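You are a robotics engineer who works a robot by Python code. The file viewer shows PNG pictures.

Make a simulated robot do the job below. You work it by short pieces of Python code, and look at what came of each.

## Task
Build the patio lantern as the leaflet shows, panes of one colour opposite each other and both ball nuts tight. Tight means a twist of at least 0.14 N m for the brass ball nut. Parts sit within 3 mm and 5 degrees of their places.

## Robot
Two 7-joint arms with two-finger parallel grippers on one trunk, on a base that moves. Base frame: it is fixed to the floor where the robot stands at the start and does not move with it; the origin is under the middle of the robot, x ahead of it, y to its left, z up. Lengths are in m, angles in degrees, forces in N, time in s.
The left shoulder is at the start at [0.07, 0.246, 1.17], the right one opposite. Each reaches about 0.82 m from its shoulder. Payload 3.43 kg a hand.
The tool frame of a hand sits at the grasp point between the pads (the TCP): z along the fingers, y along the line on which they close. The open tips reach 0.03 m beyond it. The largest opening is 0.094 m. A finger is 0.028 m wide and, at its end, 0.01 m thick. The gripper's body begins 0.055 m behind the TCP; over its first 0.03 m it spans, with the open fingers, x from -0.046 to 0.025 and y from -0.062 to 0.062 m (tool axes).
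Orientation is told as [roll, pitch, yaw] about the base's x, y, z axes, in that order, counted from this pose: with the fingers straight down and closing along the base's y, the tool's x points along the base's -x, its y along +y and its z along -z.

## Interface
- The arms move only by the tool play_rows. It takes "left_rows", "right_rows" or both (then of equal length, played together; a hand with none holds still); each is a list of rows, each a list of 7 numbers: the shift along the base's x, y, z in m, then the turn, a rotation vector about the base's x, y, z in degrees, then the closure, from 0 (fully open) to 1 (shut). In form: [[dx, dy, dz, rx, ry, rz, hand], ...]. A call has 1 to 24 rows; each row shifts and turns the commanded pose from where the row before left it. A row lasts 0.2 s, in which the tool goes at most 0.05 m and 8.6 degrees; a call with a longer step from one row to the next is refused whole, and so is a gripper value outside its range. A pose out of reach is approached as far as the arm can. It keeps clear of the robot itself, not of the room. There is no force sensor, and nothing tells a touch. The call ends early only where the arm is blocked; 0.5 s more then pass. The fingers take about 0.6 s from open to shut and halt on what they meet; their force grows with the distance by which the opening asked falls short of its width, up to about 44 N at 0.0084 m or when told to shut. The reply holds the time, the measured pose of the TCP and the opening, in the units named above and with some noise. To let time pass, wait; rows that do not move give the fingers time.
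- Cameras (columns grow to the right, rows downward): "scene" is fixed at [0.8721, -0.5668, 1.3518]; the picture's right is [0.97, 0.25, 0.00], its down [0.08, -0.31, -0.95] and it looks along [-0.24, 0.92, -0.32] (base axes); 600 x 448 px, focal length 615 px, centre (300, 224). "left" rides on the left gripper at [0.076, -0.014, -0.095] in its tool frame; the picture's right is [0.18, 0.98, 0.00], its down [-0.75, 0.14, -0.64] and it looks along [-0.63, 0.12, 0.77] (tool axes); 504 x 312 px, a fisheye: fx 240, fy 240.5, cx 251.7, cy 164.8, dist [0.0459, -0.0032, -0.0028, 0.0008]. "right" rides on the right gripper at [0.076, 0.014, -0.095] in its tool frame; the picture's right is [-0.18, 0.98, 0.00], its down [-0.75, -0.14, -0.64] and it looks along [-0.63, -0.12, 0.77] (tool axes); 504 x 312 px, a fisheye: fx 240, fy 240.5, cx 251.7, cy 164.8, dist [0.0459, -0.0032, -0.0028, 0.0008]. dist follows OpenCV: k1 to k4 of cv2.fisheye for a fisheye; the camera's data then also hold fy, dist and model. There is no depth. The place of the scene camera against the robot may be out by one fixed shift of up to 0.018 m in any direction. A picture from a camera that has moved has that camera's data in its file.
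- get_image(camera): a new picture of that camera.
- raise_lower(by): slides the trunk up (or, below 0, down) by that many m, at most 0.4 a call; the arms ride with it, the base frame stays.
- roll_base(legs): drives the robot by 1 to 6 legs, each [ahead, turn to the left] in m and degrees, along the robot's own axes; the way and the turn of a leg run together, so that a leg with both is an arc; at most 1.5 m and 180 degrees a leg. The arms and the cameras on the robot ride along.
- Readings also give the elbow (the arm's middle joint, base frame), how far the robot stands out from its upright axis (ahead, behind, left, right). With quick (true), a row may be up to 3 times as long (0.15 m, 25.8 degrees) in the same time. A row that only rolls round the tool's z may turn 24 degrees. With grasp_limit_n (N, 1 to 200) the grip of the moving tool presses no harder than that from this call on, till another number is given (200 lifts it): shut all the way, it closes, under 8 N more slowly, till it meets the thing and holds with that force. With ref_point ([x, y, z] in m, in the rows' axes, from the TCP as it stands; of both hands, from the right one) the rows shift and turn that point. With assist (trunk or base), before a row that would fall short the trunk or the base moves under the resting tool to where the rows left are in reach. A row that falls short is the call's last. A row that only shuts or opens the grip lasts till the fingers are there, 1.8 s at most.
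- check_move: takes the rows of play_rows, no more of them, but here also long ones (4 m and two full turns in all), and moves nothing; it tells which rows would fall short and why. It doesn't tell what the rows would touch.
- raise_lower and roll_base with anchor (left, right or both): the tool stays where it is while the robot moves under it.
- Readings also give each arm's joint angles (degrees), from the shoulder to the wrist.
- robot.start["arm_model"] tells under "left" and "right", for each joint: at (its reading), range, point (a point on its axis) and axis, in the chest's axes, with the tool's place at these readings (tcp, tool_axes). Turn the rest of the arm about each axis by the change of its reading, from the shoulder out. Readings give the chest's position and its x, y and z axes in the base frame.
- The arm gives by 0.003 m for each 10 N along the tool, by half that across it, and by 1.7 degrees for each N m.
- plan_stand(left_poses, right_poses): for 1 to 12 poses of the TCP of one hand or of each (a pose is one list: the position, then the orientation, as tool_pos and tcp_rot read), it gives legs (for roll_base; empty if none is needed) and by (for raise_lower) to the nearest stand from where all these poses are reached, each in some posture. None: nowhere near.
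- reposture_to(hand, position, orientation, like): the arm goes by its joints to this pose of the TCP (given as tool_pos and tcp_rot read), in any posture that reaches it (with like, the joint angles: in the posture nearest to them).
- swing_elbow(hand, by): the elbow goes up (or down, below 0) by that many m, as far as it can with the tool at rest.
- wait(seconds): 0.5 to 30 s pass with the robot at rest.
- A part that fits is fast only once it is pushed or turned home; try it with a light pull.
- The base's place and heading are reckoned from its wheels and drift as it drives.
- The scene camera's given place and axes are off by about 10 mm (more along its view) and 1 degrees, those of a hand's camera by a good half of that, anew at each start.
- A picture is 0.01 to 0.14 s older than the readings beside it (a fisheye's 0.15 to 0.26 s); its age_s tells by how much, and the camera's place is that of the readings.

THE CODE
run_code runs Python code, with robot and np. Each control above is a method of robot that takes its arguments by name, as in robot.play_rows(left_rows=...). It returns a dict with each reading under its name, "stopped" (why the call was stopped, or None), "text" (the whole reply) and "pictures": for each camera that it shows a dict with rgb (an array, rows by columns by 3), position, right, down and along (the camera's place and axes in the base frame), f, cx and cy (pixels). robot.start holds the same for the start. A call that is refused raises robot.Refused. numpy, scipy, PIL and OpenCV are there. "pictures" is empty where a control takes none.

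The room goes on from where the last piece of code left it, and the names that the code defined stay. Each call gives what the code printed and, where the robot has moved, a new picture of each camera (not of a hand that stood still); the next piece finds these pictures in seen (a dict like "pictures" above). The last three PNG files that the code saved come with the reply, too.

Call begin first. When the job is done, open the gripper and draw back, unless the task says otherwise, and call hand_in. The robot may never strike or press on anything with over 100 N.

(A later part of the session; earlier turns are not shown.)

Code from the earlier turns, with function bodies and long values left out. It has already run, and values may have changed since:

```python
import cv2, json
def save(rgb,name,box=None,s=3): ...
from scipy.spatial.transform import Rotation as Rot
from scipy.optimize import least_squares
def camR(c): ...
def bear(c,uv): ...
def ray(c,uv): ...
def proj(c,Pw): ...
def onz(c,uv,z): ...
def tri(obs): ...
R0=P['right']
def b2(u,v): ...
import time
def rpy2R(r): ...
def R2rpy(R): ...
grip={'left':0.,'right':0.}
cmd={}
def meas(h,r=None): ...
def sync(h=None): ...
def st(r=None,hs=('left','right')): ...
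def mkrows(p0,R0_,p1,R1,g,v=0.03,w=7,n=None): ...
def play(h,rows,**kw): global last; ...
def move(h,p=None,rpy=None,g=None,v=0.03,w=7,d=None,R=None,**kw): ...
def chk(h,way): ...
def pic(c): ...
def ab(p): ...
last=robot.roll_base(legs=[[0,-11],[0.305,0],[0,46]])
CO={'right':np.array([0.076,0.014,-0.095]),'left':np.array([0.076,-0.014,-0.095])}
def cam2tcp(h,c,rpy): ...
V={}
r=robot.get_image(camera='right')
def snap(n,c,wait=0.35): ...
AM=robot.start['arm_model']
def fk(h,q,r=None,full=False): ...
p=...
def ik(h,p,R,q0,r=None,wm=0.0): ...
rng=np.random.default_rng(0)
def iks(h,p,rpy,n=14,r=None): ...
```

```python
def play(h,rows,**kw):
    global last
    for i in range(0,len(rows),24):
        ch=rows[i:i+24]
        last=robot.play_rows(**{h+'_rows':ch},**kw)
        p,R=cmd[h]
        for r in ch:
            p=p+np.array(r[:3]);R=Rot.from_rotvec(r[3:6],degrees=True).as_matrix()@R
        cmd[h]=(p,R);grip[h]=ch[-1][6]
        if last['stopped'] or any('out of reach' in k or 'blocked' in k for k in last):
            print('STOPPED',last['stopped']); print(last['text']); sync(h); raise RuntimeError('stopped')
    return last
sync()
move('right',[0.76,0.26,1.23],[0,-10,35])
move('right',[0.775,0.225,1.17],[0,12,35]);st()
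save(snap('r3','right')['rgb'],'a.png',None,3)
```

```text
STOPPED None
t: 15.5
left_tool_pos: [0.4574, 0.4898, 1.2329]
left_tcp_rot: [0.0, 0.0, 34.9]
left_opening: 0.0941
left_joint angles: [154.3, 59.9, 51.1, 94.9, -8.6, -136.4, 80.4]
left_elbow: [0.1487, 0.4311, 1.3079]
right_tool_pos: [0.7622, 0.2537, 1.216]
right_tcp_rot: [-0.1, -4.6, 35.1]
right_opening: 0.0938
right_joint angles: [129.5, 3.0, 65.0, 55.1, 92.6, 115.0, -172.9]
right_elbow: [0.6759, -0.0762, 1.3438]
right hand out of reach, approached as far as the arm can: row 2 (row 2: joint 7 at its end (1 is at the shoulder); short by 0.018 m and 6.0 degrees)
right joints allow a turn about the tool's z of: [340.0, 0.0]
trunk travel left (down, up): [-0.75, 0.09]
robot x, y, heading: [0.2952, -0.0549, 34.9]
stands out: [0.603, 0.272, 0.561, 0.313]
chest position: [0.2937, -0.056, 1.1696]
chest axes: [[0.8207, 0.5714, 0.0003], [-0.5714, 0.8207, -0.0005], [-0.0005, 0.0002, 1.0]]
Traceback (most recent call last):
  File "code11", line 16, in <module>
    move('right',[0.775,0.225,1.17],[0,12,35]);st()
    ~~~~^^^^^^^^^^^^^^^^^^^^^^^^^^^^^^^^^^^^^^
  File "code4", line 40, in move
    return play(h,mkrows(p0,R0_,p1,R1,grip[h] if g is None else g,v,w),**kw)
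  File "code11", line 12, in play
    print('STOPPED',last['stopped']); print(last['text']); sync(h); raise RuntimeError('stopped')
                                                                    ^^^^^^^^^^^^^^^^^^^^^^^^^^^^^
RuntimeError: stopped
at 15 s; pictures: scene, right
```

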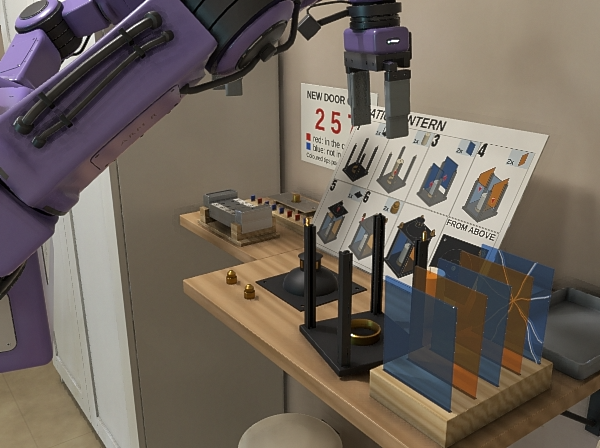

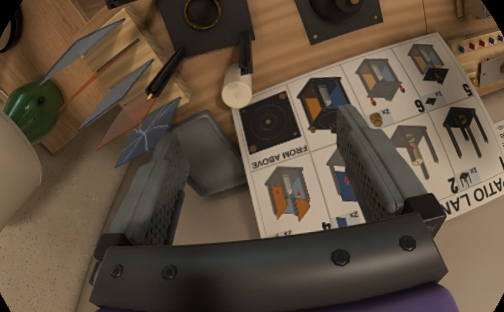

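```python
move('right',[0.66,0.05,1.28],[0,0,20]);st(hs=['right'])
q,e=ik('right',np.array([0.66,0.05,1.28]),rpy2R([0,0,20]),[125,25,75,95,-25,-120,100]);print(q,e)
last=robot.reposture_to(hand='right',position=[0.66,0.05,1.28],orientation=[0,0,20],like=list(map(float,q)));sync();st()
```

```text
right [0.6608, 0.0491, 1.2799] [0.0, 0.0, 19.8] open 0.0938 J [151.0, 37.8, 72.3, 103.2, 95.6, 126.4, -146.8] elb [0.6863, -0.2752, 1.3848]
t 17.6 stopped None base [0.2952, -0.0549, 34.9] chest [0.2932, -0.057, 1.172]
[ 149.8904   37.9546   73.4191  103.186     4.8783 -127.0505  123.4068] 0.001965380057405702
left [0.4581, 0.4909, 1.232] [0.0, 0.0, 34.9] open 0.0941 J [154.2, 59.9, 51.1, 95.0, -8.7, -136.3, 80.4] elb [0.1436, 0.4336, 1.3118]
right [0.6609, 0.0493, 1.2801] [0.0, 0.2, 19.7] open 0.0938 J [150.4, 37.7, 73.0, 102.7, 5.5, -127.3, 123.4] elb [0.6869, -0.2716, 1.3829]
t 23.3 stopped None base [0.2952, -0.0549, 34.9] chest [0.2935, -0.0563, 1.1694]
at 23 s; pictures: scene, right
```

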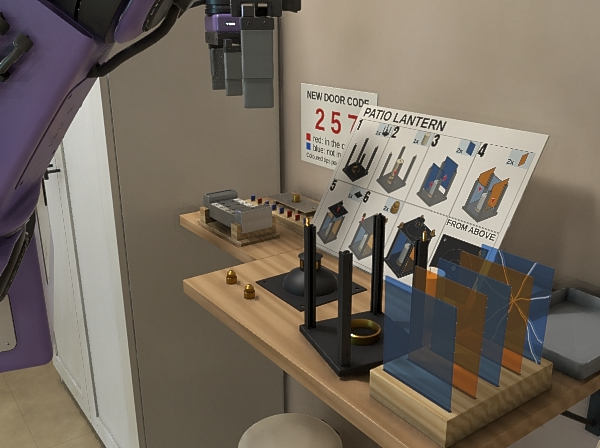

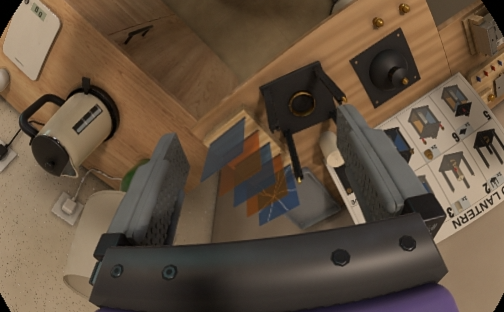

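```python
move('left',[0.36,0.40,1.25],[0,0,20])
move('right',[0.755,0.20,1.19],[0,15,48]);st()
ps=[snap('t%d'%i,'right',0.5) for i in range(6)]
g0=cv2.cvtColor(ps[0]['rgb'],cv2.COLOR_RGB2GRAY)
pts=cv2.goodFeaturesToTrack(g0[:100],40,0.05,8)
for p in ps:
    g=cv2.cvtColor(p['rgb'],cv2.COLOR_RGB2GRAY)
    q,s,_=cv2.calcOpticalFlowPyrLK(g0,g,pts,None)
    print(p['position'],p['along'],p['right'],np.median(q-pts,0))
save(np.mean([p['rgb'] for p in ps],0),'a.png',None,3)
```

```text
STOPPED None
t: 24.9
left_tool_pos: [0.3705, 0.4063, 1.2486]
left_tcp_rot: [-0.3, 0.1, 21.2]
left_opening: 0.0941
left_joint angles: [170.7, 74.3, 52.0, 115.8, 19.5, -162.7, 103.3]
left_elbow: [0.0839, 0.4297, 1.2678]
left hand out of reach, approached as far as the arm can: row 5 (row 5: joint 1, 6 at its end (1 is at the shoulder); short by 0.014 m and 1.0 degrees)
right_tool_pos: [0.6608, 0.0494, 1.2801]
right_tcp_rot: [0.0, 0.2, 19.7]
right_opening: 0.0938
right_joint angles: [150.4, 37.7, 72.9, 102.7, 5.5, -127.3, 123.4]
right_elbow: [0.6869, -0.2716, 1.3829]
left joints allow a turn about the tool's z of: [270.0, -60.0]
trunk travel left (down, up): [-0.75, 0.09]
robot x, y, heading: [0.2952, -0.0548, 34.9]
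stands out: [0.419, 0.272, 0.592, 0.473]
chest position: [0.2936, -0.0562, 1.1695]
chest axes: [[0.8207, 0.5714, -0.0002], [-0.5714, 0.8207, -0.0001], [0.0001, 0.0001, 1.0]]
Traceback (most recent call last):
  File "code13", line 2, in <module>
    move('left',[0.36,0.40,1.25],[0,0,20])
    ~~~~^^^^^^^^^^^^^^^^^^^^^^^^^^^^^^^^^^
  File "code4", line 40, in move
    return play(h,mkrows(p0,R0_,p1,R1,grip[h] if g is None else g,v,w),**kw)
  File "code11", line 12, in play
    print('STOPPED',last['stopped']); print(last['text']); sync(h); raise RuntimeError('stopped')
                                                                    ^^^^^^^^^^^^^^^^^^^^^^^^^^^^^
RuntimeError: stopped
at 25 s; pictures: scene, left
```

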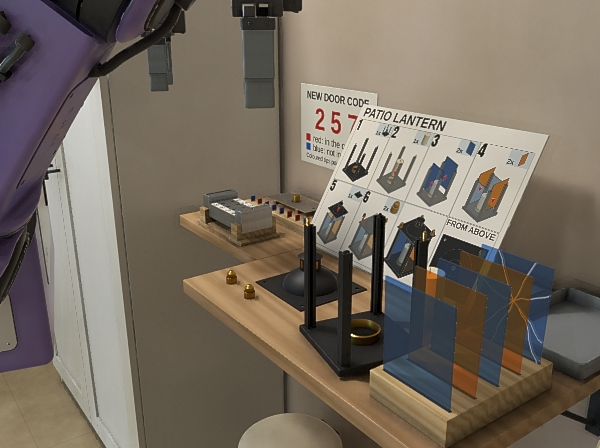

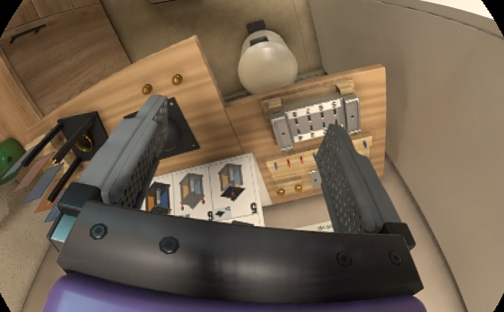

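```python
last=robot.raise_lower(by=0.07);sync();st()
move('left',[0.39,0.43,1.22],[0,0,20])
move('right',[0.755,0.20,1.19],[0,15,48]);st()
ps=[snap('t%d'%i,'right',0.5) for i in range(6)]
g0=cv2.cvtColor(ps[0]['rgb'],cv2.COLOR_RGB2GRAY)
pts=cv2.goodFeaturesToTrack(g0[:100],40,0.05,8)
for p in ps:
    g=cv2.cvtColor(p['rgb'],cv2.COLOR_RGB2GRAY)
    q,s,_=cv2.calcOpticalFlowPyrLK(g0,g,pts,None)
    print(p['position'],p['along'],p['right'],np.median(q-pts,0))
save(np.mean([p['rgb'] for p in ps],0),'a.png',None,3)
```

```text
left [0.3703, 0.4066, 1.3178] [-0.3, 0.1, 21.2] open 0.0941 J [169.8, 74.5, 53.0, 115.9, 20.5, -163.7, 104.6] elb [0.0841, 0.4294, 1.3366]
right [0.66, 0.0501, 1.3493] [0.0, 0.2, 19.7] open 0.0938 J [150.0, 37.9, 73.4, 102.8, 5.5, -127.6, 123.9] elb [0.6875, -0.2712, 1.4495]
t 26.4 stopped None base [0.2952, -0.0549, 34.9] chest [0.2943, -0.0566, 1.2405]
left [0.3903, 0.4299, 1.2204] [0.2, -0.2, 20.4] open 0.0941 J [150.4, 84.0, 59.4, 124.0, -11.4, -143.8, 84.8] elb [0.0806, 0.4414, 1.2838]
right [0.7548, 0.1992, 1.1911] [0.1, 15.0, 48.2] open 0.0938 J [113.8, 12.2, 75.5, 64.4, -8.1, -131.2, 85.6] elb [0.7291, -0.0929, 1.3483]
t 30.7 stopped None base [0.2952, -0.0549, 34.9] chest [0.2939, -0.0569, 1.2405]
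[0.7133 0.1712 1.3027] [ 0.3613  0.2292 -0.9038] [-0.6127  0.789  -0.0449] [[0. 0.]]
[0.7133 0.1712 1.3027] [ 0.3613  0.2292 -0.9038] [-0.6127  0.789  -0.0449] [[0.0085 0.0001]]
[0.7133 0.1712 1.3027] [ 0.3613  0.2292 -0.9038] [-0.6127  0.789  -0.0449] [[-0.0295  0.0028]]
[0.7133 0.1712 1.3027] [ 0.3613  0.2292 -0.9038] [-0.6127  0.789  -0.0449] [[-0.0782  0.    ]]
[0.7133 0.1712 1.3027] [ 0.3613  0.2292 -0.9038] [-0.6127  0.789  -0.0449] [[-0.0425  0.008 ]]
[0.7133 0.1712 1.3027] [ 0.3613  0.2292 -0.9038] [-0.6127  0.789  -0.0449] [[0.0016 0.0013]]
at 31 s; pictures: scene, right, left, a.png
```

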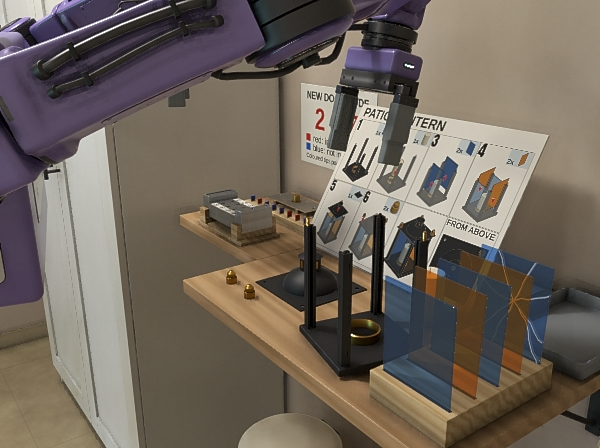

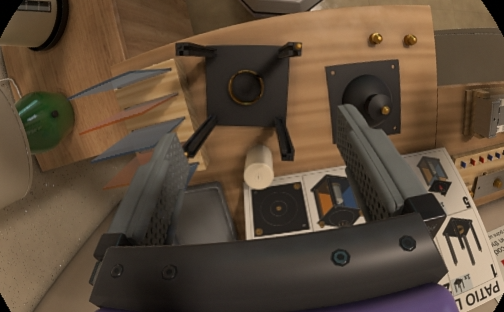

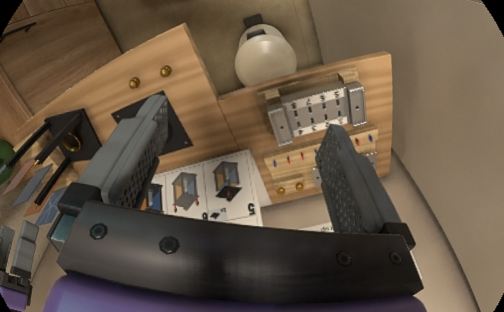

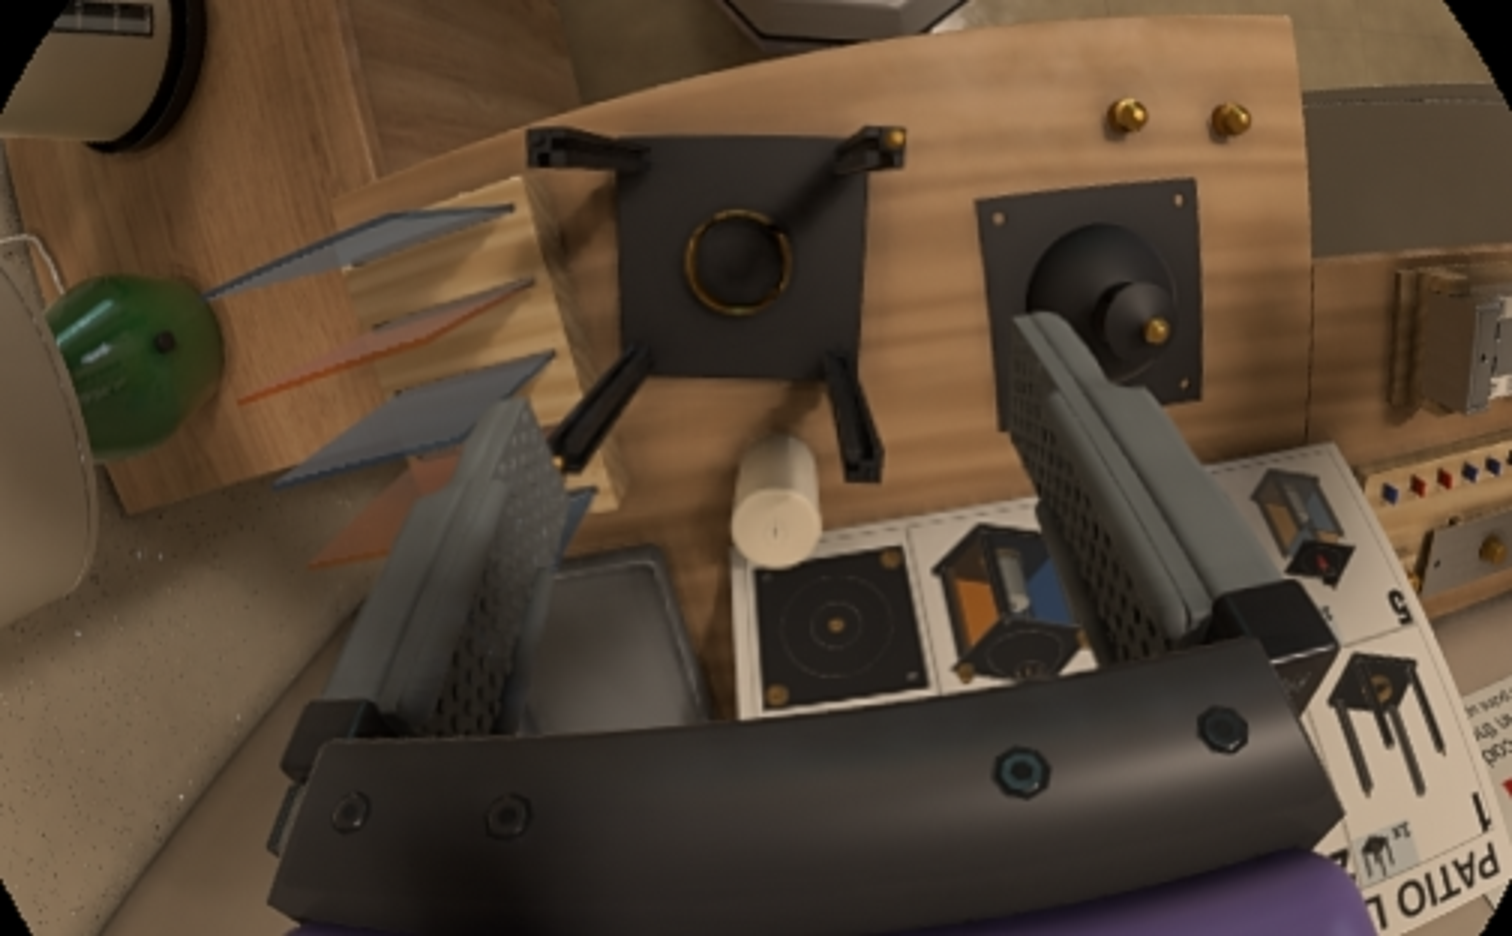

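```python
CA={'right':np.array([[-0.1836,0.983,0],[-0.7544,-0.141,-0.641],[-0.6301,-0.1176,0.7675]]).T,
    'left':np.array([[0.1836,0.983,0],[-0.7544,0.141,-0.641],[-0.6301,0.1176,0.7675]]).T}
K={k:v for k,v in R0.items() if k in('f','fy','cx','cy','dist','model')}
def lookat(h,target,rpy,uv,dist):
    R=rpy2R(rpy);d=R@CA[h]@bear(K,uv)
    return np.array(target)-d*dist-R@CO[h]
roofc=np.array([0.648,0.368,0.912])
plan=[([0,0,50],(252,80),0.32),([0,-18,50],(252,70),0.34),([0,22,50],(252,150),0.33),([20,8,50],(252,90),0.33),([-20,8,50],(252,90),0.33),
      ([0,5,5],(252,90),0.32),([0,5,-25],(252,90),0.32),([0,5,95],(252,90),0.32),([0,5,140],(252,90),0.32),([0,8,185],(252,90),0.32),([0,10,230],(252,90),0.32)]
way=[(lookat('right',roofc,r,uv,d),r) for r,uv,d in plan]
for p,r in way: print(p,r,ab(p))
chk('right',way)
```

```text
[0.6242 0.3481 1.1181] [0, 0, 50] [ 0.668  -0.2543  1.1181]
[0.5844 0.2988 1.1226] [0, -18, 50] [ 0.6046 -0.2555  1.1226]
[0.6034 0.3482 1.1139] [0, 22, 50] [ 0.6547 -0.2383  1.1139]
[0.6857 0.3131 1.1173] [20, 8, 50] [ 0.6807 -0.3239  1.1173]
[0.5748 0.4051 1.1117] [-20, 8, 50] [ 0.6799 -0.1798  1.1117]
[0.6226 0.3735 1.1164] [0, 5, 5] [ 0.6864 -0.2367  1.1164]
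[0.6288 0.3855 1.1164] [0, 5, -25] [ 0.6996 -0.2338  1.1164]
[0.6425 0.3426 1.1164] [0, 5, 95] [ 0.6755 -0.2719  1.1164]
[0.6621 0.3461 1.1164] [0, 5, 140] [ 0.6908 -0.2846  1.1164]
[0.6627 0.3616 1.1174] [0, 8, 185] [ 0.7031 -0.2752  1.1174]
[0.6584 0.3683 1.1178] [0, 10, 230] [ 0.7055 -0.2675  1.1178]
right hand would fall short: row 3, 5, 6, 7, 8 (row 3: joint 2 at its end (1 is at the shoulder); short by 0.011 m and 8.0 degrees; another posture of the arm reaches the last pose; with assist the robot looks for a place from which the rows are in reach)
at 31 s; pictures: scene
```

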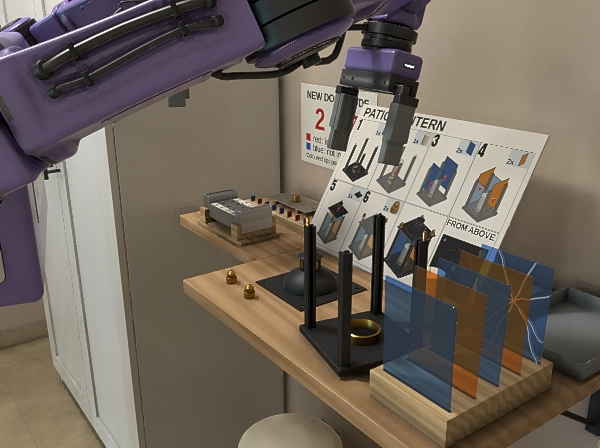

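```python
way=[([0.68,0.29,1.15],[0,5,55]),([0.63,0.26,1.15],[0,-18,55]),([0.68,0.27,1.15],[0,22,60]),([0.72,0.27,1.15],[20,8,60]),([0.66,0.29,1.15],[-18,5,55]),
     ([0.66,0.29,1.15],[0,0,10]),([0.66,0.30,1.15],[0,0,-25]),([0.69,0.27,1.15],[0,5,95]),([0.72,0.27,1.15],[0,0,135]),([0.72,0.29,1.15],[0,0,180]),([0.72,0.30,1.15],[0,0,225])]
r=chk('right',way)
if 'every row' in r['text']:
    for i,(p,rpy) in enumerate(way):
        move('right',p,rpy);c=snap('c%d'%i,'right');print(i,c['tcp'][0]-cmd['right'][0],last['right_joint angles'])
    def sheet(names,fn,cols=3,s=1):
        ims=[V[n]['rgb'] for n in names]
        while len(ims)%cols: ims.append(np.zeros_like(ims[0]))
        save(np.vstack([np.hstack(ims[i:i+cols]) for i in range(0,len(ims),cols)]),fn,None,s)
    sheet(['c%d'%i for i in range(11)],'a.png')
```

```text
every row is in reach
0 [ 0.0007 -0.     -0.0002] [107.9, -1.2, 81.6, 61.4, -28.2, -116.1, 79.8]
1 [ 0.0009 -0.0006  0.0024] [114.0, 12.7, 82.1, 98.9, -56.7, -91.6, 93.0]
2 [ 0.0005 -0.0015  0.001 ] [108.2, -9.8, 72.9, 44.6, 0.6, -139.5, 81.1]
3 [ 0.0005 -0.0008  0.0012] [101.3, 10.0, 87.1, 61.3, -21.9, -112.3, 65.4]
4 [-0.0015 -0.      0.0004] [114.7, -12.9, 71.3, 57.0, -22.6, -125.1, 86.5]
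5 [0.0009 0.0003 0.0009] [118.8, -1.1, 69.2, 70.5, -25.6, -98.4, 118.3]
6 [-0.0011 -0.0004  0.0002] [123.9, -6.3, 60.8, 66.4, -16.9, -94.3, 146.9]
7 [ 0.0012 -0.0012 -0.0004] [105.5, 3.7, 85.8, 68.6, -33.2, -120.1, 45.1]
8 [ 0.0018 -0.0008  0.    ] [97.1, 7.7, 97.3, 69.5, -43.0, -124.0, 5.3]
9 [-0.0001  0.0003 -0.0009] [89.9, 0.9, 108.1, 61.6, -48.4, -134.4, -35.7]
10 [ 0.0006 -0.0002  0.0004] [86.2, -2.9, 114.3, 57.9, -52.9, -139.8, -79.1]
at 54 s; pictures: scene, right, a.png
```

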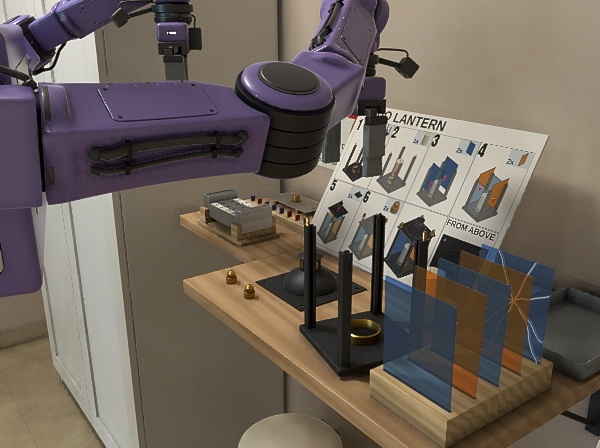

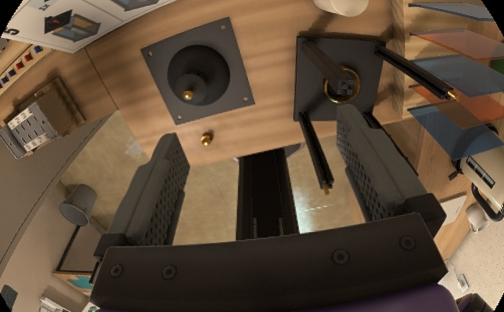

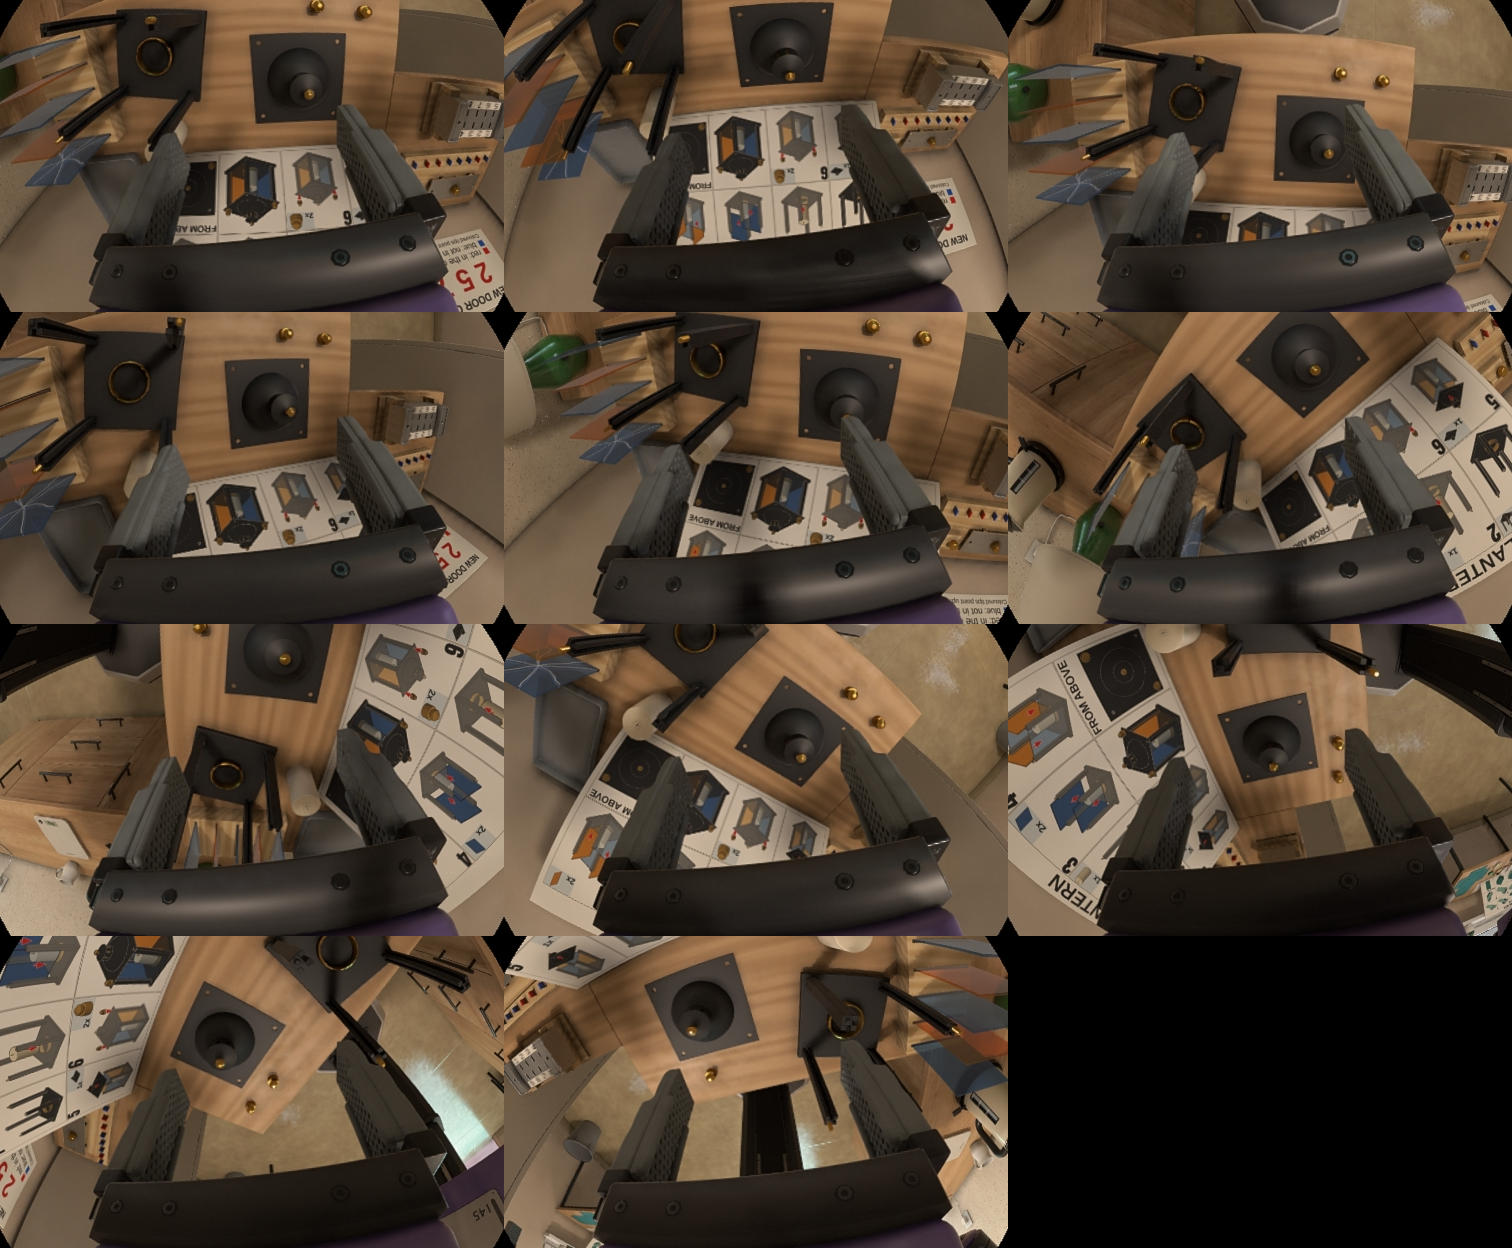

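```python
def blob(img,uv,rad=7,win=4):
    g=img.astype(float)[...,0]
    u,v=int(round(uv[0])),int(round(uv[1]))
    if u<rad+6 or v<rad+1 or u>img.shape[1]-rad-7 or v>img.shape[0]-rad-7: return None
    th=cv2.morphologyEx(g.astype(np.float32),cv2.MORPH_TOPHAT,cv2.getStructuringElement(cv2.MORPH_ELLIPSE,(9,9)))
    sm=cv2.GaussianBlur(th,(0,0),1.0)[v-rad:v+rad+1,u-rad:u+rad+1]
    j,i=np.unravel_index(sm.argmax(),sm.shape)
    if sm.max()<18: return None
    u+=i-rad;v+=j-rad
    if v<win+1: return None
    w=th[v-win:v+win+1,u-win:u+win+1].copy();yy,xx=np.mgrid[-win:win+1,-win:win+1]
    w=np.maximum(w-0.25*w.max(),0)*(np.hypot(xx,yy)<=win)
    return np.array([u+(w*xx).sum()/w.sum(),v+(w*yy).sum()/w.sum()])
holes0=onz(V['c0'],np.array([[260,43],[338,43],[336,115],[263,114]]),0.915)
print(holes0)
names=['c%d'%i for i in range(11)]+['t0']
obs=[];tiles=[]
for n in names:
    row=[]
    for k in range(4):
        uv=proj(V[n],holes0[k]);b=blob(V[n]['rgb'],uv)
        t=np.zeros((84,84,3),np.uint8)
        if b is not None:
            obs.append((n,k,b))
            t=cv2.resize(cv2.getRectSubPix(V[n]['rgb'],(21,21),tuple(map(float,b))),(84,84),interpolation=cv2.INTER_CUBIC)
        row.append(t)
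    tiles.append(np.vstack(row))
save(np.hstack(tiles),'a.png',None,1.4)
for n,k,b in obs: print(n,k,b,b-proj(V[n],holes0[k]))
```

```text
[[0.6532 0.2746 0.915 ]
 [0.573  0.3465 0.915 ]
 [0.642  0.4329 0.915 ]
 [0.7239 0.3531 0.915 ]]
c0 0 [258.1277  42.4804] [-1.8723 -0.5196]
c0 1 [336.8724  41.0811] [-1.1276 -1.9189]
c0 2 [332.6817 112.5427] [-3.3183 -2.4573]
c0 3 [262.6649 115.5658] [-0.3351  1.5658]
c1 0 [235.2124  14.2645] [-2.9364 -2.9564]
c1 1 [319.5748  10.4852] [-1.4369 -4.4061]
c1 2 [311.7783  75.5065] [-3.8211 -3.7087]
c1 3 [242.8776  79.9504] [-1.2353 -0.5148]
c2 0 [276.1327 103.0789] [-3.2657 -1.3817]
c2 1 [346.2836 114.7434] [-4.2105  4.1664]
c2 2 [347.6707 181.0927] [3.5479 1.3505]
c2 3 [272.8587 173.346 ] [-1.5679  0.4179]
c3 0 [232.786   56.2977] [-2.8444  0.9061]
c3 1 [301.7412  53.4941] [-1.6884 -0.1166]
c3 2 [300.5526 119.807 ] [-3.7586 -0.1996]
c3 3 [237.5641 128.6337] [-1.5064  2.9615]
c4 0 [304.4892  45.3716] [-0.9175 -2.3124]
c4 1 [386.7417  53.7996] [-0.1963 -4.1765]
c4 2 [373.7011 126.9753] [-1.8567 -5.4684]
c4 3 [301.7356 118.1236] [0.4949 0.0016]
c5 0 [239.4839  47.2661] [-1.6018  1.3571]
c5 2 [350.3508  46.1298] [-5.055   2.4072]
c5 3 [295.4137  96.0873] [0.0403 2.2483]
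c6 0 [233.2451  61.4813] [-1.5646  5.4359]
c6 3 [310.0132  70.0579] [0.0037 4.1342]
c7 0 [281.9936  62.5993] [-0.3757 -2.4871]
c7 1 [339.2    104.1312] [ 3.7121 -5.5714]
c7 2 [295.849  154.4673] [ 4.1653 -4.4665]
c7 3 [240.4468 121.5319] [2.2874 2.0806]
c8 0 [291.0145  77.3892] [ 2.4044 -3.0387]
c8 1 [302.1052 138.4182] [ 4.0316 -1.8777]
c8 2 [239.5927 151.8934] [ 3.8546 -3.1389]
c8 3 [218.7311  95.2819] [ 0.5245 -0.3753]
c9 0 [274.402   91.4368] [ 4.7942 -0.9446]
c9 1 [238.6886 144.1268] [4.7534 0.7706]
c9 2 [178.5309 116.3979] [ 6.3076 -1.1957]
c9 3 [207.1729  55.8383] [ 1.9122 -0.9877]
c10 0 [245.2027  98.4774] [6.9451 2.3076]
c10 1 [179.1066 116.781 ] [6.1996 3.8149]
c10 3 [222.5736  26.886 ] [5.1056 0.4459]
t0 0 [332.3326  72.3695] [-4.4129  0.6176]
t0 1 [392.4286  66.1679] [-3.3664 -0.8685]
t0 2 [394.3604 127.4365] [-4.6977 -0.9829]
at 54 s; pictures: a.png
```

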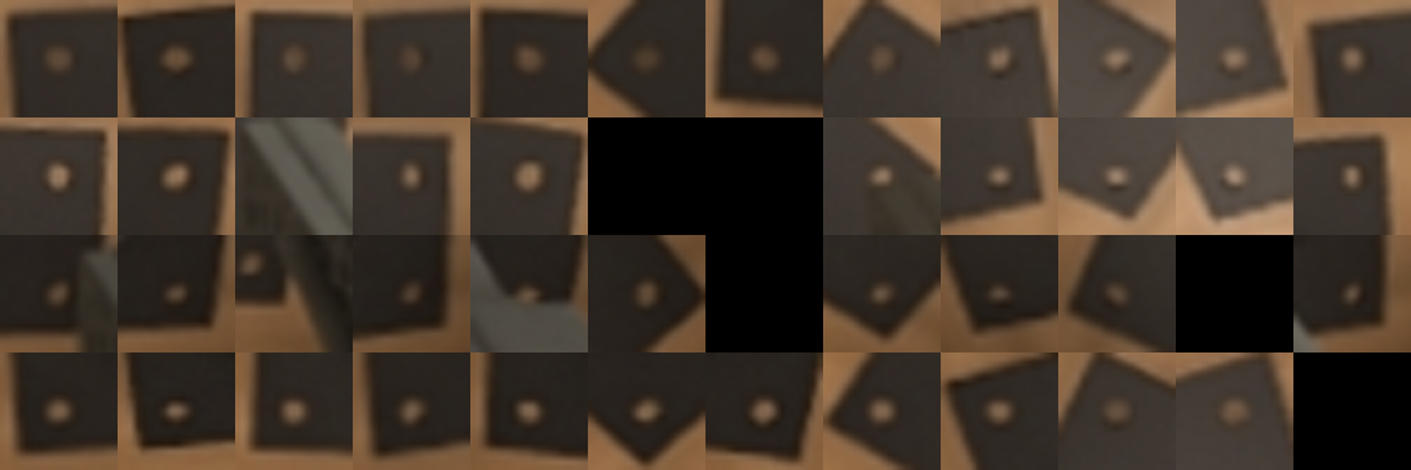

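```python
obs=[o for o in obs if (o[0],o[1]) not in [('c2',1),('c2',2),('c4',2)]]
def corr(c,x,e=None):
    R=camR(c);d=dict(c)
    d['position']=np.array(c['position'])+R@x[:3];R=R@Rot.from_rotvec(x[3:6]).as_matrix()
    if e is not None:
        d['position']=d['position']+e[:3];R=Rot.from_rotvec(e[3:6]).as_matrix()@R
    d['right'],d['down'],d['along']=R.T;return d
def f(x):
    H=x[6:].reshape(4,3)
    return np.r_[np.concatenate([proj(corr(V[n],x),H[k])-b for n,k,b in obs]),x[:3]/0.01*0.3,x[3:6]/0.02*0.3]
s=least_squares(f,np.r_[np.zeros(6),holes0.ravel()],x_scale=0.001)
print(s.x[:3]*1000,np.degrees(s.x[3:6]),s.x[6:].reshape(4,3),np.std(s.fun))
cov=np.linalg.inv(s.jac.T@s.jac)*np.var(s.fun);print(np.sqrt(np.diag(cov))*1000)
for (n,k,b),r in zip(obs,s.fun[:-6].reshape(-1,2)): print(n,k,np.round(r,2),end=' | ')
H=s.x[6:].reshape(4,3);print([np.linalg.norm(H[i]-H[(i+1)%4]) for i in range(4)])
HE={'right':s.x[:6].copy()}
# consistency of given camera pose with tcp
for n in names[:6]:
    p,R=V[n]['tcp'];print(R.T@(V[n]['position']-p),Rot.from_matrix(CA['right'].T@R.T@camR(V[n])).as_rotvec(degrees=True))
```

```text
[-2.5358  1.0782 -2.7616] [ 0.8709 -0.1671  0.3445] [[0.6536 0.2677 0.9013]
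 [0.5677 0.342  0.9016]
 [0.6423 0.4283 0.9018]
 [0.7278 0.3529 0.9026]] 0.8347216100958771
[2.8573 3.266  2.5325 8.4998 7.4681 4.7497 0.6432 0.4336 2.3827 1.4012 1.1859 2.5517 0.8695 1.8557 2.8062 0.7355 0.834  2.5217]
c0 0 [-0.34  0.19] | c0 1 [-0.32 -0.44] | c0 2 [0.36 0.13] | c0 3 [0.07 0.15] | c1 0 [0.64 0.42] | c1 1 [ 0.64 -0.04] | c1 2 [1.3  0.59] | c1 3 [0.98 0.89] | c2 0 [1.52 0.65] | c2 3 [1.48 1.02] | c3 0 [-0.99 -0.33] | c3 1 [-0.88 -0.94] | c3 2 [-0.12 -0.56] | c3 3 [-0.21 -0.28] | c4 0 [-0.13  0.72] | c4 1 [0.03 0.2 ] | c4 3 [0.17 0.76] | c5 0 [-1.06  1.04] | c5 2 [-0.84 -1.2 ] | c5 3 [-0.23  0.2 ] | c6 0 [ 0.49 -0.89] | c6 3 [ 0.51 -0.9 ] | c7 0 [ 0.4  -0.41] | c7 1 [-1.66  2.43] | c7 2 [-3.46  0.84] | c7 3 [-2.15 -1.88] | c8 0 [ 0.51 -0.29] | c8 1 [0.35 0.09] | c8 2 [-0.1   0.01] | c8 3 [ 0.54 -0.64] | c9 0 [ 0.73 -0.04] | c9 1 [1.   0.09] | c9 2 [0.74 0.22] | c9 3 [1.26 0.2 ] | c10 0 [-0.67 -0.24] | c10 1 [-0.46 -0.3 ] | c10 3 [-0.23  0.36] | t0 0 [-0.29 -0.55] | t0 1 [-0.11 -0.97] | t0 2 [ 0.44 -0.47] | [np.float64(0.11357468489623997), np.float64(0.11403036216419507), np.float64(0.11402505966503813), np.float64(0.11297953609953167)]
[ 0.0761  0.0143 -0.0961] [-0.0866  0.0267  0.0754]
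[ 0.0765  0.0139 -0.0942] [ 0.0184 -0.0198  0.0302]
[ 0.0764  0.0138 -0.0948] [-0.2249 -0.0136 -0.0604]
[ 0.0764  0.0129 -0.0951] [0.1532 0.029  0.1055]
[ 0.0753  0.0118 -0.0955] [0.008  0.0597 0.076 ]
[ 0.0767  0.0127 -0.0942] [-0.0574 -0.1628 -0.0424]
at 54 s; pictures: none, as the robot has not moved
```

```python
move('right',[0.69,0.27,1.15],[0,5,95])
ps=[]
for i in range(10):
    p=pic('right');p['tcp']=meas('right');p['l']=last;ps.append(p)
    last=robot.wait(seconds=0.5)
for p in ps:
    bs=np.array([blob(p['rgb'],proj(corr(p,HE['right']),H[k])) for k in (0,2,3)])
    print(p['l']['t'],p['tcp'][0],p['l']['right_tcp_rot'],p['position'],p['along'],p['l']['chest position'],bs.mean(0),(bs-proj(corr(p,HE['right']),H[[0,2,3]])).mean(0))
print(V['c7']['position'],V['c7']['right'],p['right'],V['c7']['tcp'][0],R2rpy(V['c7']['tcp'][1]))
```

```text
57.8 [0.6903 0.2699 1.1517] [-0.2, 4.6, 95.1] [0.6825 0.1995 1.2507] [ 0.0717  0.5758 -0.8145] [0.2931, -0.0572, 1.2511] [267.7742 113.905 ] [-3.7754  0.1626]
58.3 [0.6903 0.2701 1.1518] [-0.3, 4.7, 95.2] [0.6826 0.1997 1.2508] [ 0.0705  0.5754 -0.8149] [0.293, -0.057, 1.2511] [270.223  113.3814] [-1.2205 -0.4121]
58.8 [0.6902 0.2702 1.1517] [-0.3, 4.7, 95.2] [0.6825 0.1998 1.2507] [ 0.0702  0.5753 -0.815 ] [0.2929, -0.0569, 1.2511] [270.1764 113.4529] [-1.1586 -0.3584]
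59.3 [0.6901 0.2702 1.1517] [-0.3, 4.7, 95.2] [0.6825 0.1998 1.2508] [ 0.0702  0.5753 -0.815 ] [0.2929, -0.0568, 1.2511] [270.2088 113.4967] [-1.123  -0.2915]
59.8 [0.6902 0.2702 1.1518] [-0.3, 4.7, 95.2] [0.6825 0.1998 1.2508] [ 0.0702  0.5753 -0.8149] [0.2929, -0.0569, 1.2511] [270.2353 113.494 ] [-1.1077 -0.2877]
60.3 [0.6902 0.2702 1.1518] [-0.3, 4.7, 95.2] [0.6825 0.1998 1.2508] [ 0.0702  0.5753 -0.8149] [0.2929, -0.0569, 1.2511] [270.2437 113.507 ] [-1.0993 -0.2746]
60.8 [0.6902 0.2702 1.1518] [-0.3, 4.7, 95.2] [0.6825 0.1998 1.2508] [ 0.0702  0.5753 -0.8149] [0.2929, -0.0569, 1.2511] [270.2203 113.4882] [-1.1114 -0.2861]
61.3 [0.6902 0.2702 1.1518] [-0.3, 4.7, 95.2] [0.6825 0.1998 1.2508] [ 0.0702  0.5753 -0.8149] [0.2929, -0.0569, 1.2511] [270.2122 113.489 ] [-1.1152 -0.2931]
61.8 [0.6902 0.2702 1.1518] [-0.3, 4.7, 95.2] [0.6825 0.1998 1.2508] [ 0.0702  0.5753 -0.8149] [0.2929, -0.0569, 1.2511] [270.2194 113.5034] [-1.1123 -0.2709]
62.4 [0.6902 0.2702 1.1517] [-0.3, 4.7, 95.2] [0.6825 0.1998 1.2508] [ 0.0702  0.5753 -0.8149] [0.2929, -0.0569, 1.2511] [270.2182 113.4929] [-1.1136 -0.2814]
[0.684  0.2014 1.2513] [-0.9958  0.0904 -0.0155] [-0.9954  0.0943 -0.0191] [0.6912 0.2688 1.1496] [ 0.   4.6 95.3]
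at 63 s; pictures: scene, right
```

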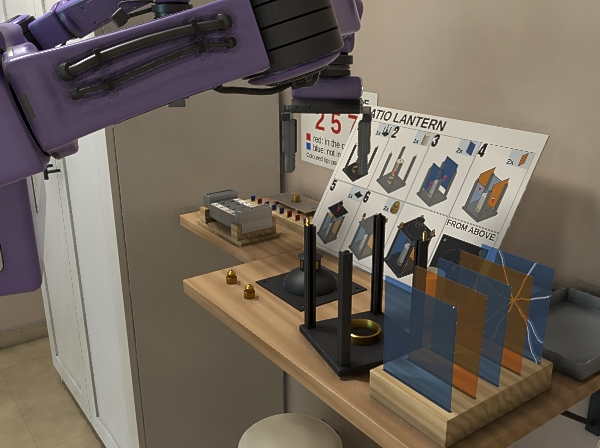

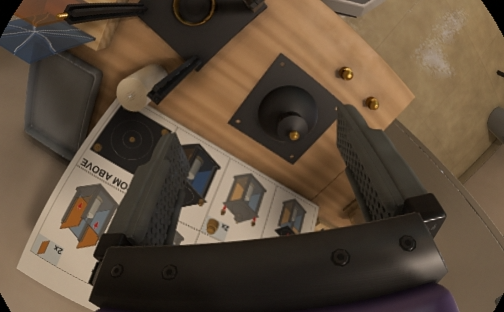

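```python
def snap(n,c,wait=1.0,avg=1):
    global last
    if wait: last=robot.wait(seconds=wait)
    p=pic(c); p['tcp']=meas(c); p['h']=c; p['open']=last.get(c+'_opening')
    if avg>1:
        p['rgb']=np.round(np.mean([p['rgb']]+[pic(c)['rgb'] for i in range(avg-1)],0)).astype(np.uint8)
    V[n]=p; return p
way=[([0.69,0.27,1.15],[0,5,95]),([0.72,0.27,1.15],[0,0,135]),([0.72,0.29,1.15],[0,0,180]),([0.71,0.31,1.15],[0,0,235]),([0.70,0.28,1.16],[0,-15,150]),
     ([0.68,0.29,1.15],[0,5,58]),([0.61,0.27,1.13],[0,-22,58]),([0.68,0.28,1.15],[0,22,70]),([0.73,0.28,1.15],[25,8,62]),([0.65,0.30,1.15],[-18,5,60]),
     ([0.66,0.29,1.15],[0,8,15]),([0.64,0.30,1.15],[0,8,-15]),([0.755,0.20,1.19],[0,15,55])]
r=chk('right',way)
if 'every row' in r['text']:
    for i,(p,rpy) in enumerate(way):
        move('right',p,rpy);c=snap('c%d'%i,'right')
    sheet(['c%d'%i for i in range(len(way))],'a.png')
```

```text
every row is in reach
at 102 s; pictures: scene, right, a.png
```

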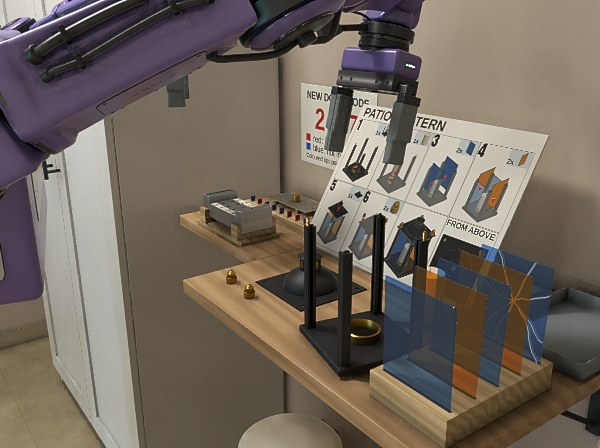

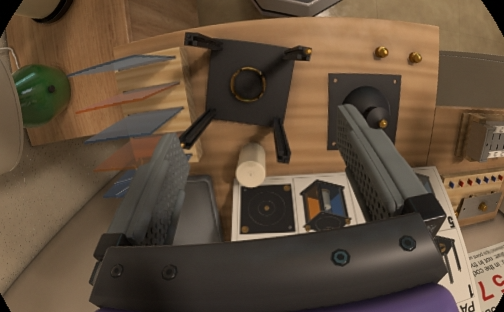

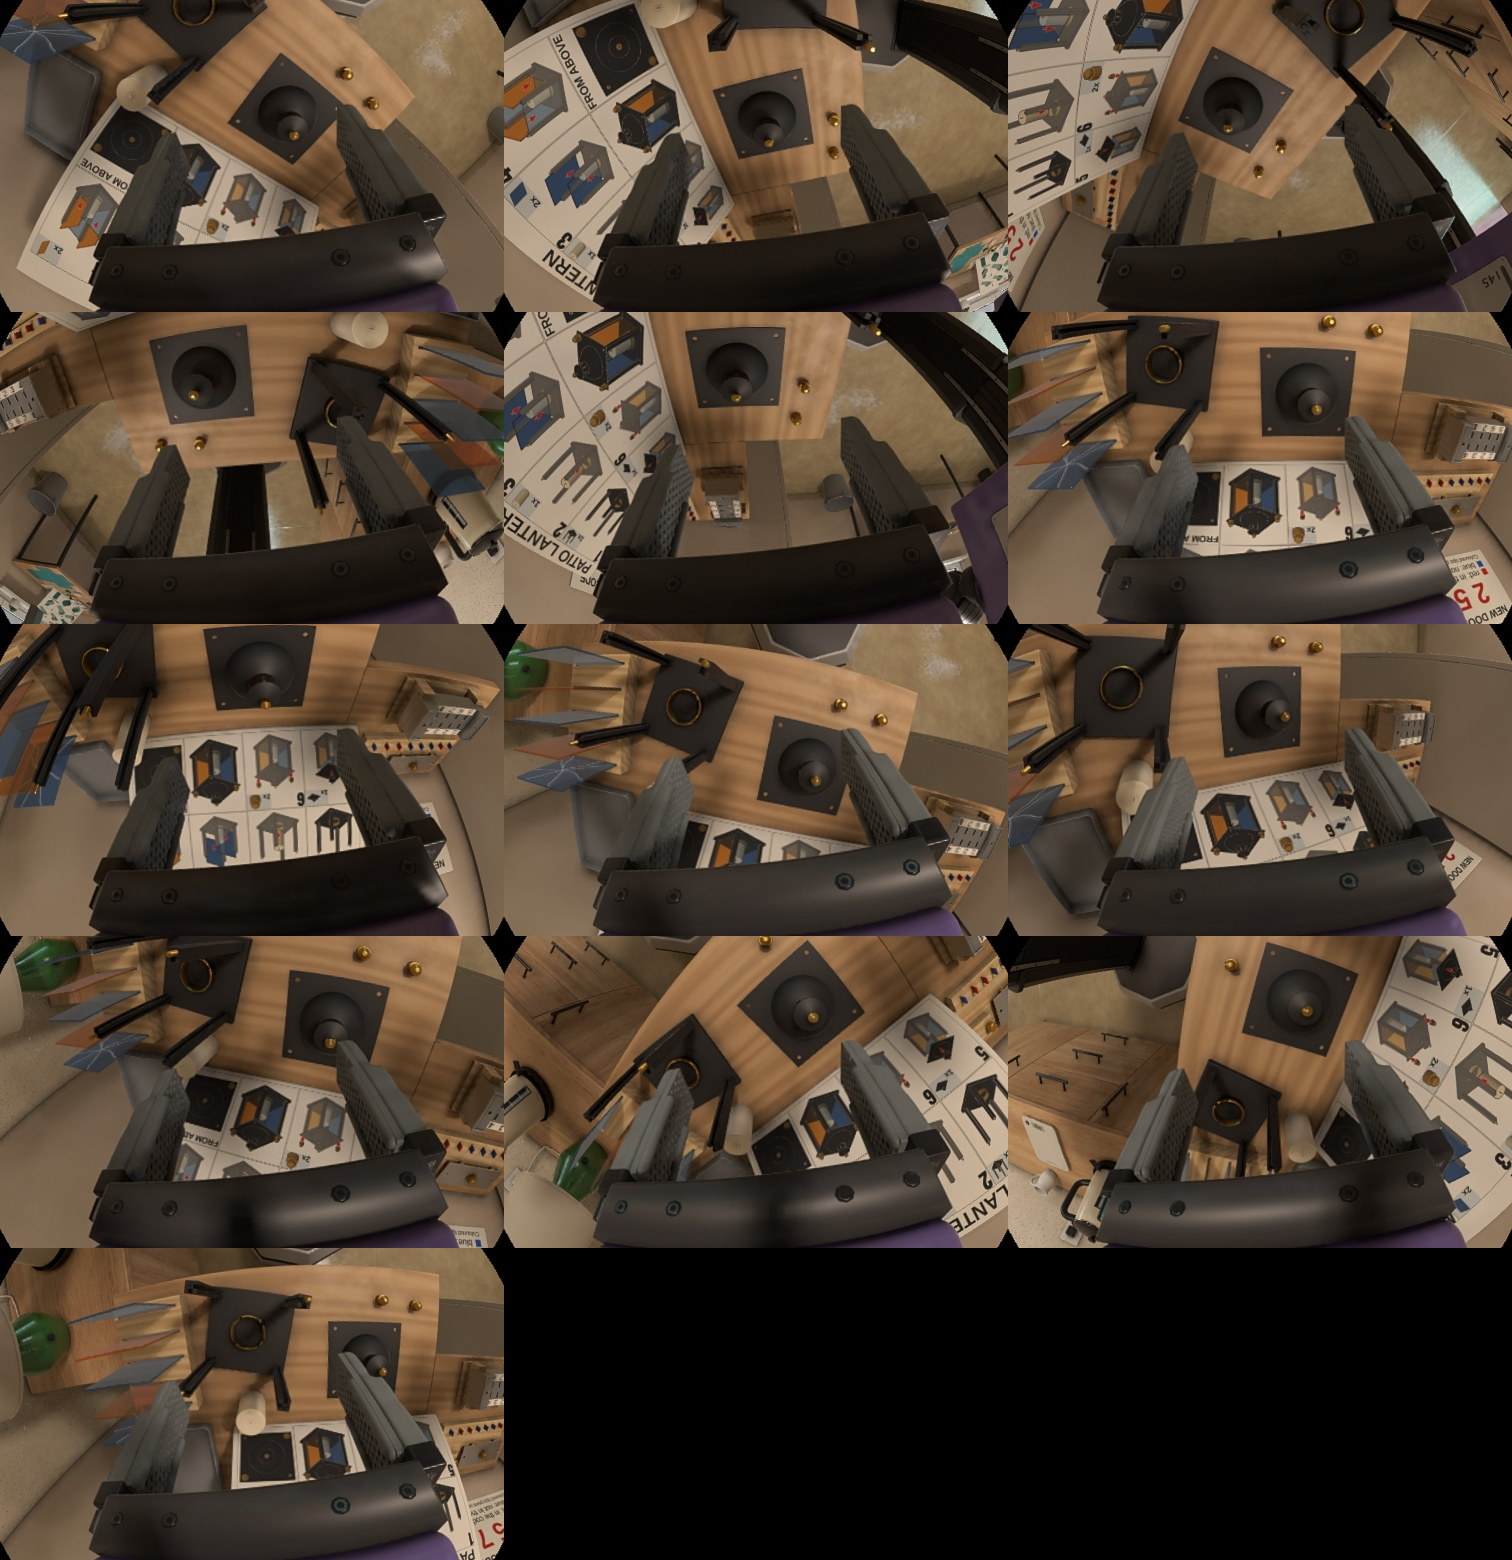

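```python
names=['c%d'%i for i in range(13)]
obs=[]
for n in names:
    for k in range(4):
        uv=proj(corr(V[n],HE['right']),H[k]);b=blob(V[n]['rgb'],uv,rad=3)
        if b is not None and np.linalg.norm(b-uv)<2.6: obs.append((n,k,b))
s=least_squares(f,np.r_[HE['right'],H.ravel()],x_scale=0.001,loss='soft_l1',f_scale=0.3)
print(s.x[:3]*1000,np.degrees(s.x[3:6]),s.x[6:].reshape(4,3),np.std(s.fun))
cov=np.linalg.inv(s.jac.T@s.jac)*np.var(s.fun);print(np.sqrt(np.diag(cov))*1000)
for (n,k,b),r in zip(obs,s.fun[:-6].reshape(-1,2)): print(n,k,np.round(r,2),end=' | ')
H=s.x[6:].reshape(4,3);print([np.linalg.norm(H[i]-H[(i+1)%4]) for i in range(4)])
HE={'right':s.x[:6].copy()}
for n in names[:6]:
    p,R=V[n]['tcp'];print(R.T@(V[n]['position']-p),Rot.from_matrix(CA['right'].T@R.T@camR(V[n])).as_rotvec(degrees=True))
```

```text
[-5.4762 -1.4593  2.165 ] [0.7141 0.4737 0.2844] [[0.6544 0.268  0.9026]
 [0.5701 0.3412 0.9026]
 [0.6432 0.4254 0.9023]
 [0.7274 0.3523 0.9023]] 0.41458716295344455
[1.4769 1.7909 1.1557 4.8062 3.8808 2.5551 0.319  0.2496 1.2136 0.5653 0.4979 1.2037 0.3891 0.8172 1.3252 0.3771 0.3935 1.1993]
c0 0 [0.43 0.07] | c0 1 [ 1.19 -0.23] | c0 2 [0.52 0.11] | c0 3 [0.42 0.13] | c1 0 [ 0.09 -0.39] | c1 1 [ 0.17 -0.25] | c1 2 [ 0.2  -0.08] | c1 3 [-0.01 -0.29] | c2 0 [0.04 0.24] | c2 1 [0.25 0.19] | c2 2 [0.24 0.27] | c2 3 [0.4  0.23] | c3 0 [ 0.15 -0.24] | c3 1 [-0.   -0.08] | c3 2 [-0.11 -0.49] | c3 3 [-0.06 -0.22] | c4 0 [-0.15 -0.21] | c4 1 [-0.09 -0.13] | c4 2 [-0.06 -0.08] | c4 3 [-0.14 -0.22] | c5 0 [-0.55  0.48] | c5 1 [-0.2   0.62] | c5 2 [-0.36  0.63] | c5 3 [-0.49  0.69] | c6 0 [ 0.13 -0.13] | c6 1 [0.07 0.02] | c6 2 [ 0.03 -0.13] | c6 3 [ 0.08 -0.03] | c7 0 [-0.29  0.37] | c7 1 [-0.36  2.93] | c7 2 [-0.31  0.28] | c7 3 [-0.27  0.5 ] | c8 0 [ 0.59 -0.15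] | c8 1 [0.51 0.21] | c8 2 [0.35 0.22] | c8 3 [0.5  0.15] | c9 0 [0.01 0.28] | c9 1 [-0.26  0.47] | c9 3 [-0.03  0.08] | c10 0 [-0.06 -0.19] | c10 1 [ 0.01 -0.25] | c10 2 [-0.32  0.01] | c10 3 [-0.29 -0.06] | c11 0 [-0.13  0.11] | c11 1 [-0.18 -0.32] | c11 2 [-0.45 -0.2 ] | c11 3 [-0.28 -0.3 ] | c12 0 [ 0.25 -0.43] | c12 1 [-0.1  -0.38] | c12 3 [ 0.19 -0.55] | [np.float64(0.11157527739398097), np.float64(0.1114915159146939), np.float64(0.11153290992990532), np.float64(0.11152420924671123)]
[ 0.0773  0.0136 -0.0931] [-0.1019 -0.0065  0.1054]
[ 0.0776  0.0131 -0.0943] [-0.1882  0.0392  0.041 ]
[ 0.0771  0.015  -0.0953] [-0.073  -0.1063  0.1289]
[ 0.0763  0.0156 -0.0944] [-0.1213 -0.0621  0.1734]
[ 0.0756  0.014  -0.0955] [ 0.0027 -0.252   0.0085]
[ 0.077   0.0124 -0.0931] [-0.1358  0.1145  0.0915]
at 102 s; pictures: none, as the robot has not moved
```

```python
obs=[o for o in obs if (o[0],o[1]) not in [('c7',1),('c0',1)]]
def fromtcp(c,mode):
    p,R=c['tcp'];d=dict(c);h=c['h']
    if mode in('both','pos'): d['position']=p+R@CO[h]
    if mode in('both','rot'): d['right'],d['down'],d['along']=(R@CA[h]).T
    return d
for mode in ('given','both','pos','rot'):
    VV={n:fromtcp(V[n],mode) for n in names}
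    def f2(x):
        H=x[6:].reshape(4,3)
        return np.r_[np.concatenate([proj(corr(VV[n],x),H[k])-b for n,k,b in obs]),x[:3]/0.01*0.3,x[3:6]/0.02*0.3]
    s=least_squares(f2,np.r_[HE['right'],H.ravel()],x_scale=0.001)
    print(mode,s.x[:3]*1000,np.degrees(s.x[3:6]),s.x[6:].reshape(4,3).mean(0),np.std(s.fun))
for n in names:
    p,R=V[n]['tcp'];print(n,1000*(V[n]['position']-p-R@CO['right']),Rot.from_matrix(camR(V[n])@CA['right'].T@R.T).as_rotvec(degrees=True))
```

```text
given [-5.5048 -1.6226  2.4507] [0.7078 0.4912 0.2643] [0.6487 0.3467 0.9024] 0.2828240069820765
both [-4.6506 -4.9701  5.8823] [0.3703 0.4578 0.1024] [0.648  0.3464 0.9029] 0.3859214870534436
pos [-6.0335 -4.3453  6.281 ] [0.6033 0.6033 0.3505] [0.6482 0.3466 0.9023] 0.4119146595784261
rot [-3.9759 -2.193   1.9188] [0.483  0.3231 0.0161] [0.6486 0.3465 0.9029] 0.4149053308106344
c0 [ 0.5776 -1.3994 -1.8335] [ 0.1084  0.0458 -0.0877]
c1 [ 1.7377 -0.5154 -0.6762] [ 0.1236  0.1527 -0.006 ]
c2 [ 1.076  -0.9985  0.2757] [ 0.0122  0.0717 -0.1672]
c3 [ 1.4217 -0.6871 -0.5824] [-0.1301  0.0413 -0.1732]
c4 [-0.2762  0.1076  0.598 ] [ 0.0967 -0.0993 -0.2107]
c5 [ 0.7016 -1.8394 -1.7771] [ 0.199   0.0166 -0.0063]
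c6 [ 0.7229  0.7795 -0.4637] [ 0.0879 -0.0264  0.0503]
c7 [ 0.731  -2.1702 -0.8438] [-0.054   0.0808 -0.0571]
c8 [ 0.3005 -0.2816  0.4116] [ 0.0739 -0.1377 -0.1222]
c9 [ 0.3189 -1.0144  0.3196] [-0.0395 -0.0514 -0.0961]
c10 [ 1.0428  0.6469 -0.017 ] [-0.098  -0.0012  0.0252]
c11 [ 0.1506 -0.1434  0.0226] [-0.0819 -0.2205 -0.0839]
c12 [ 1.7246 -0.7021  0.7209] [ 0.0246 -0.1109 -0.0705]
at 102 s; pictures: none, as the robot has not moved
```

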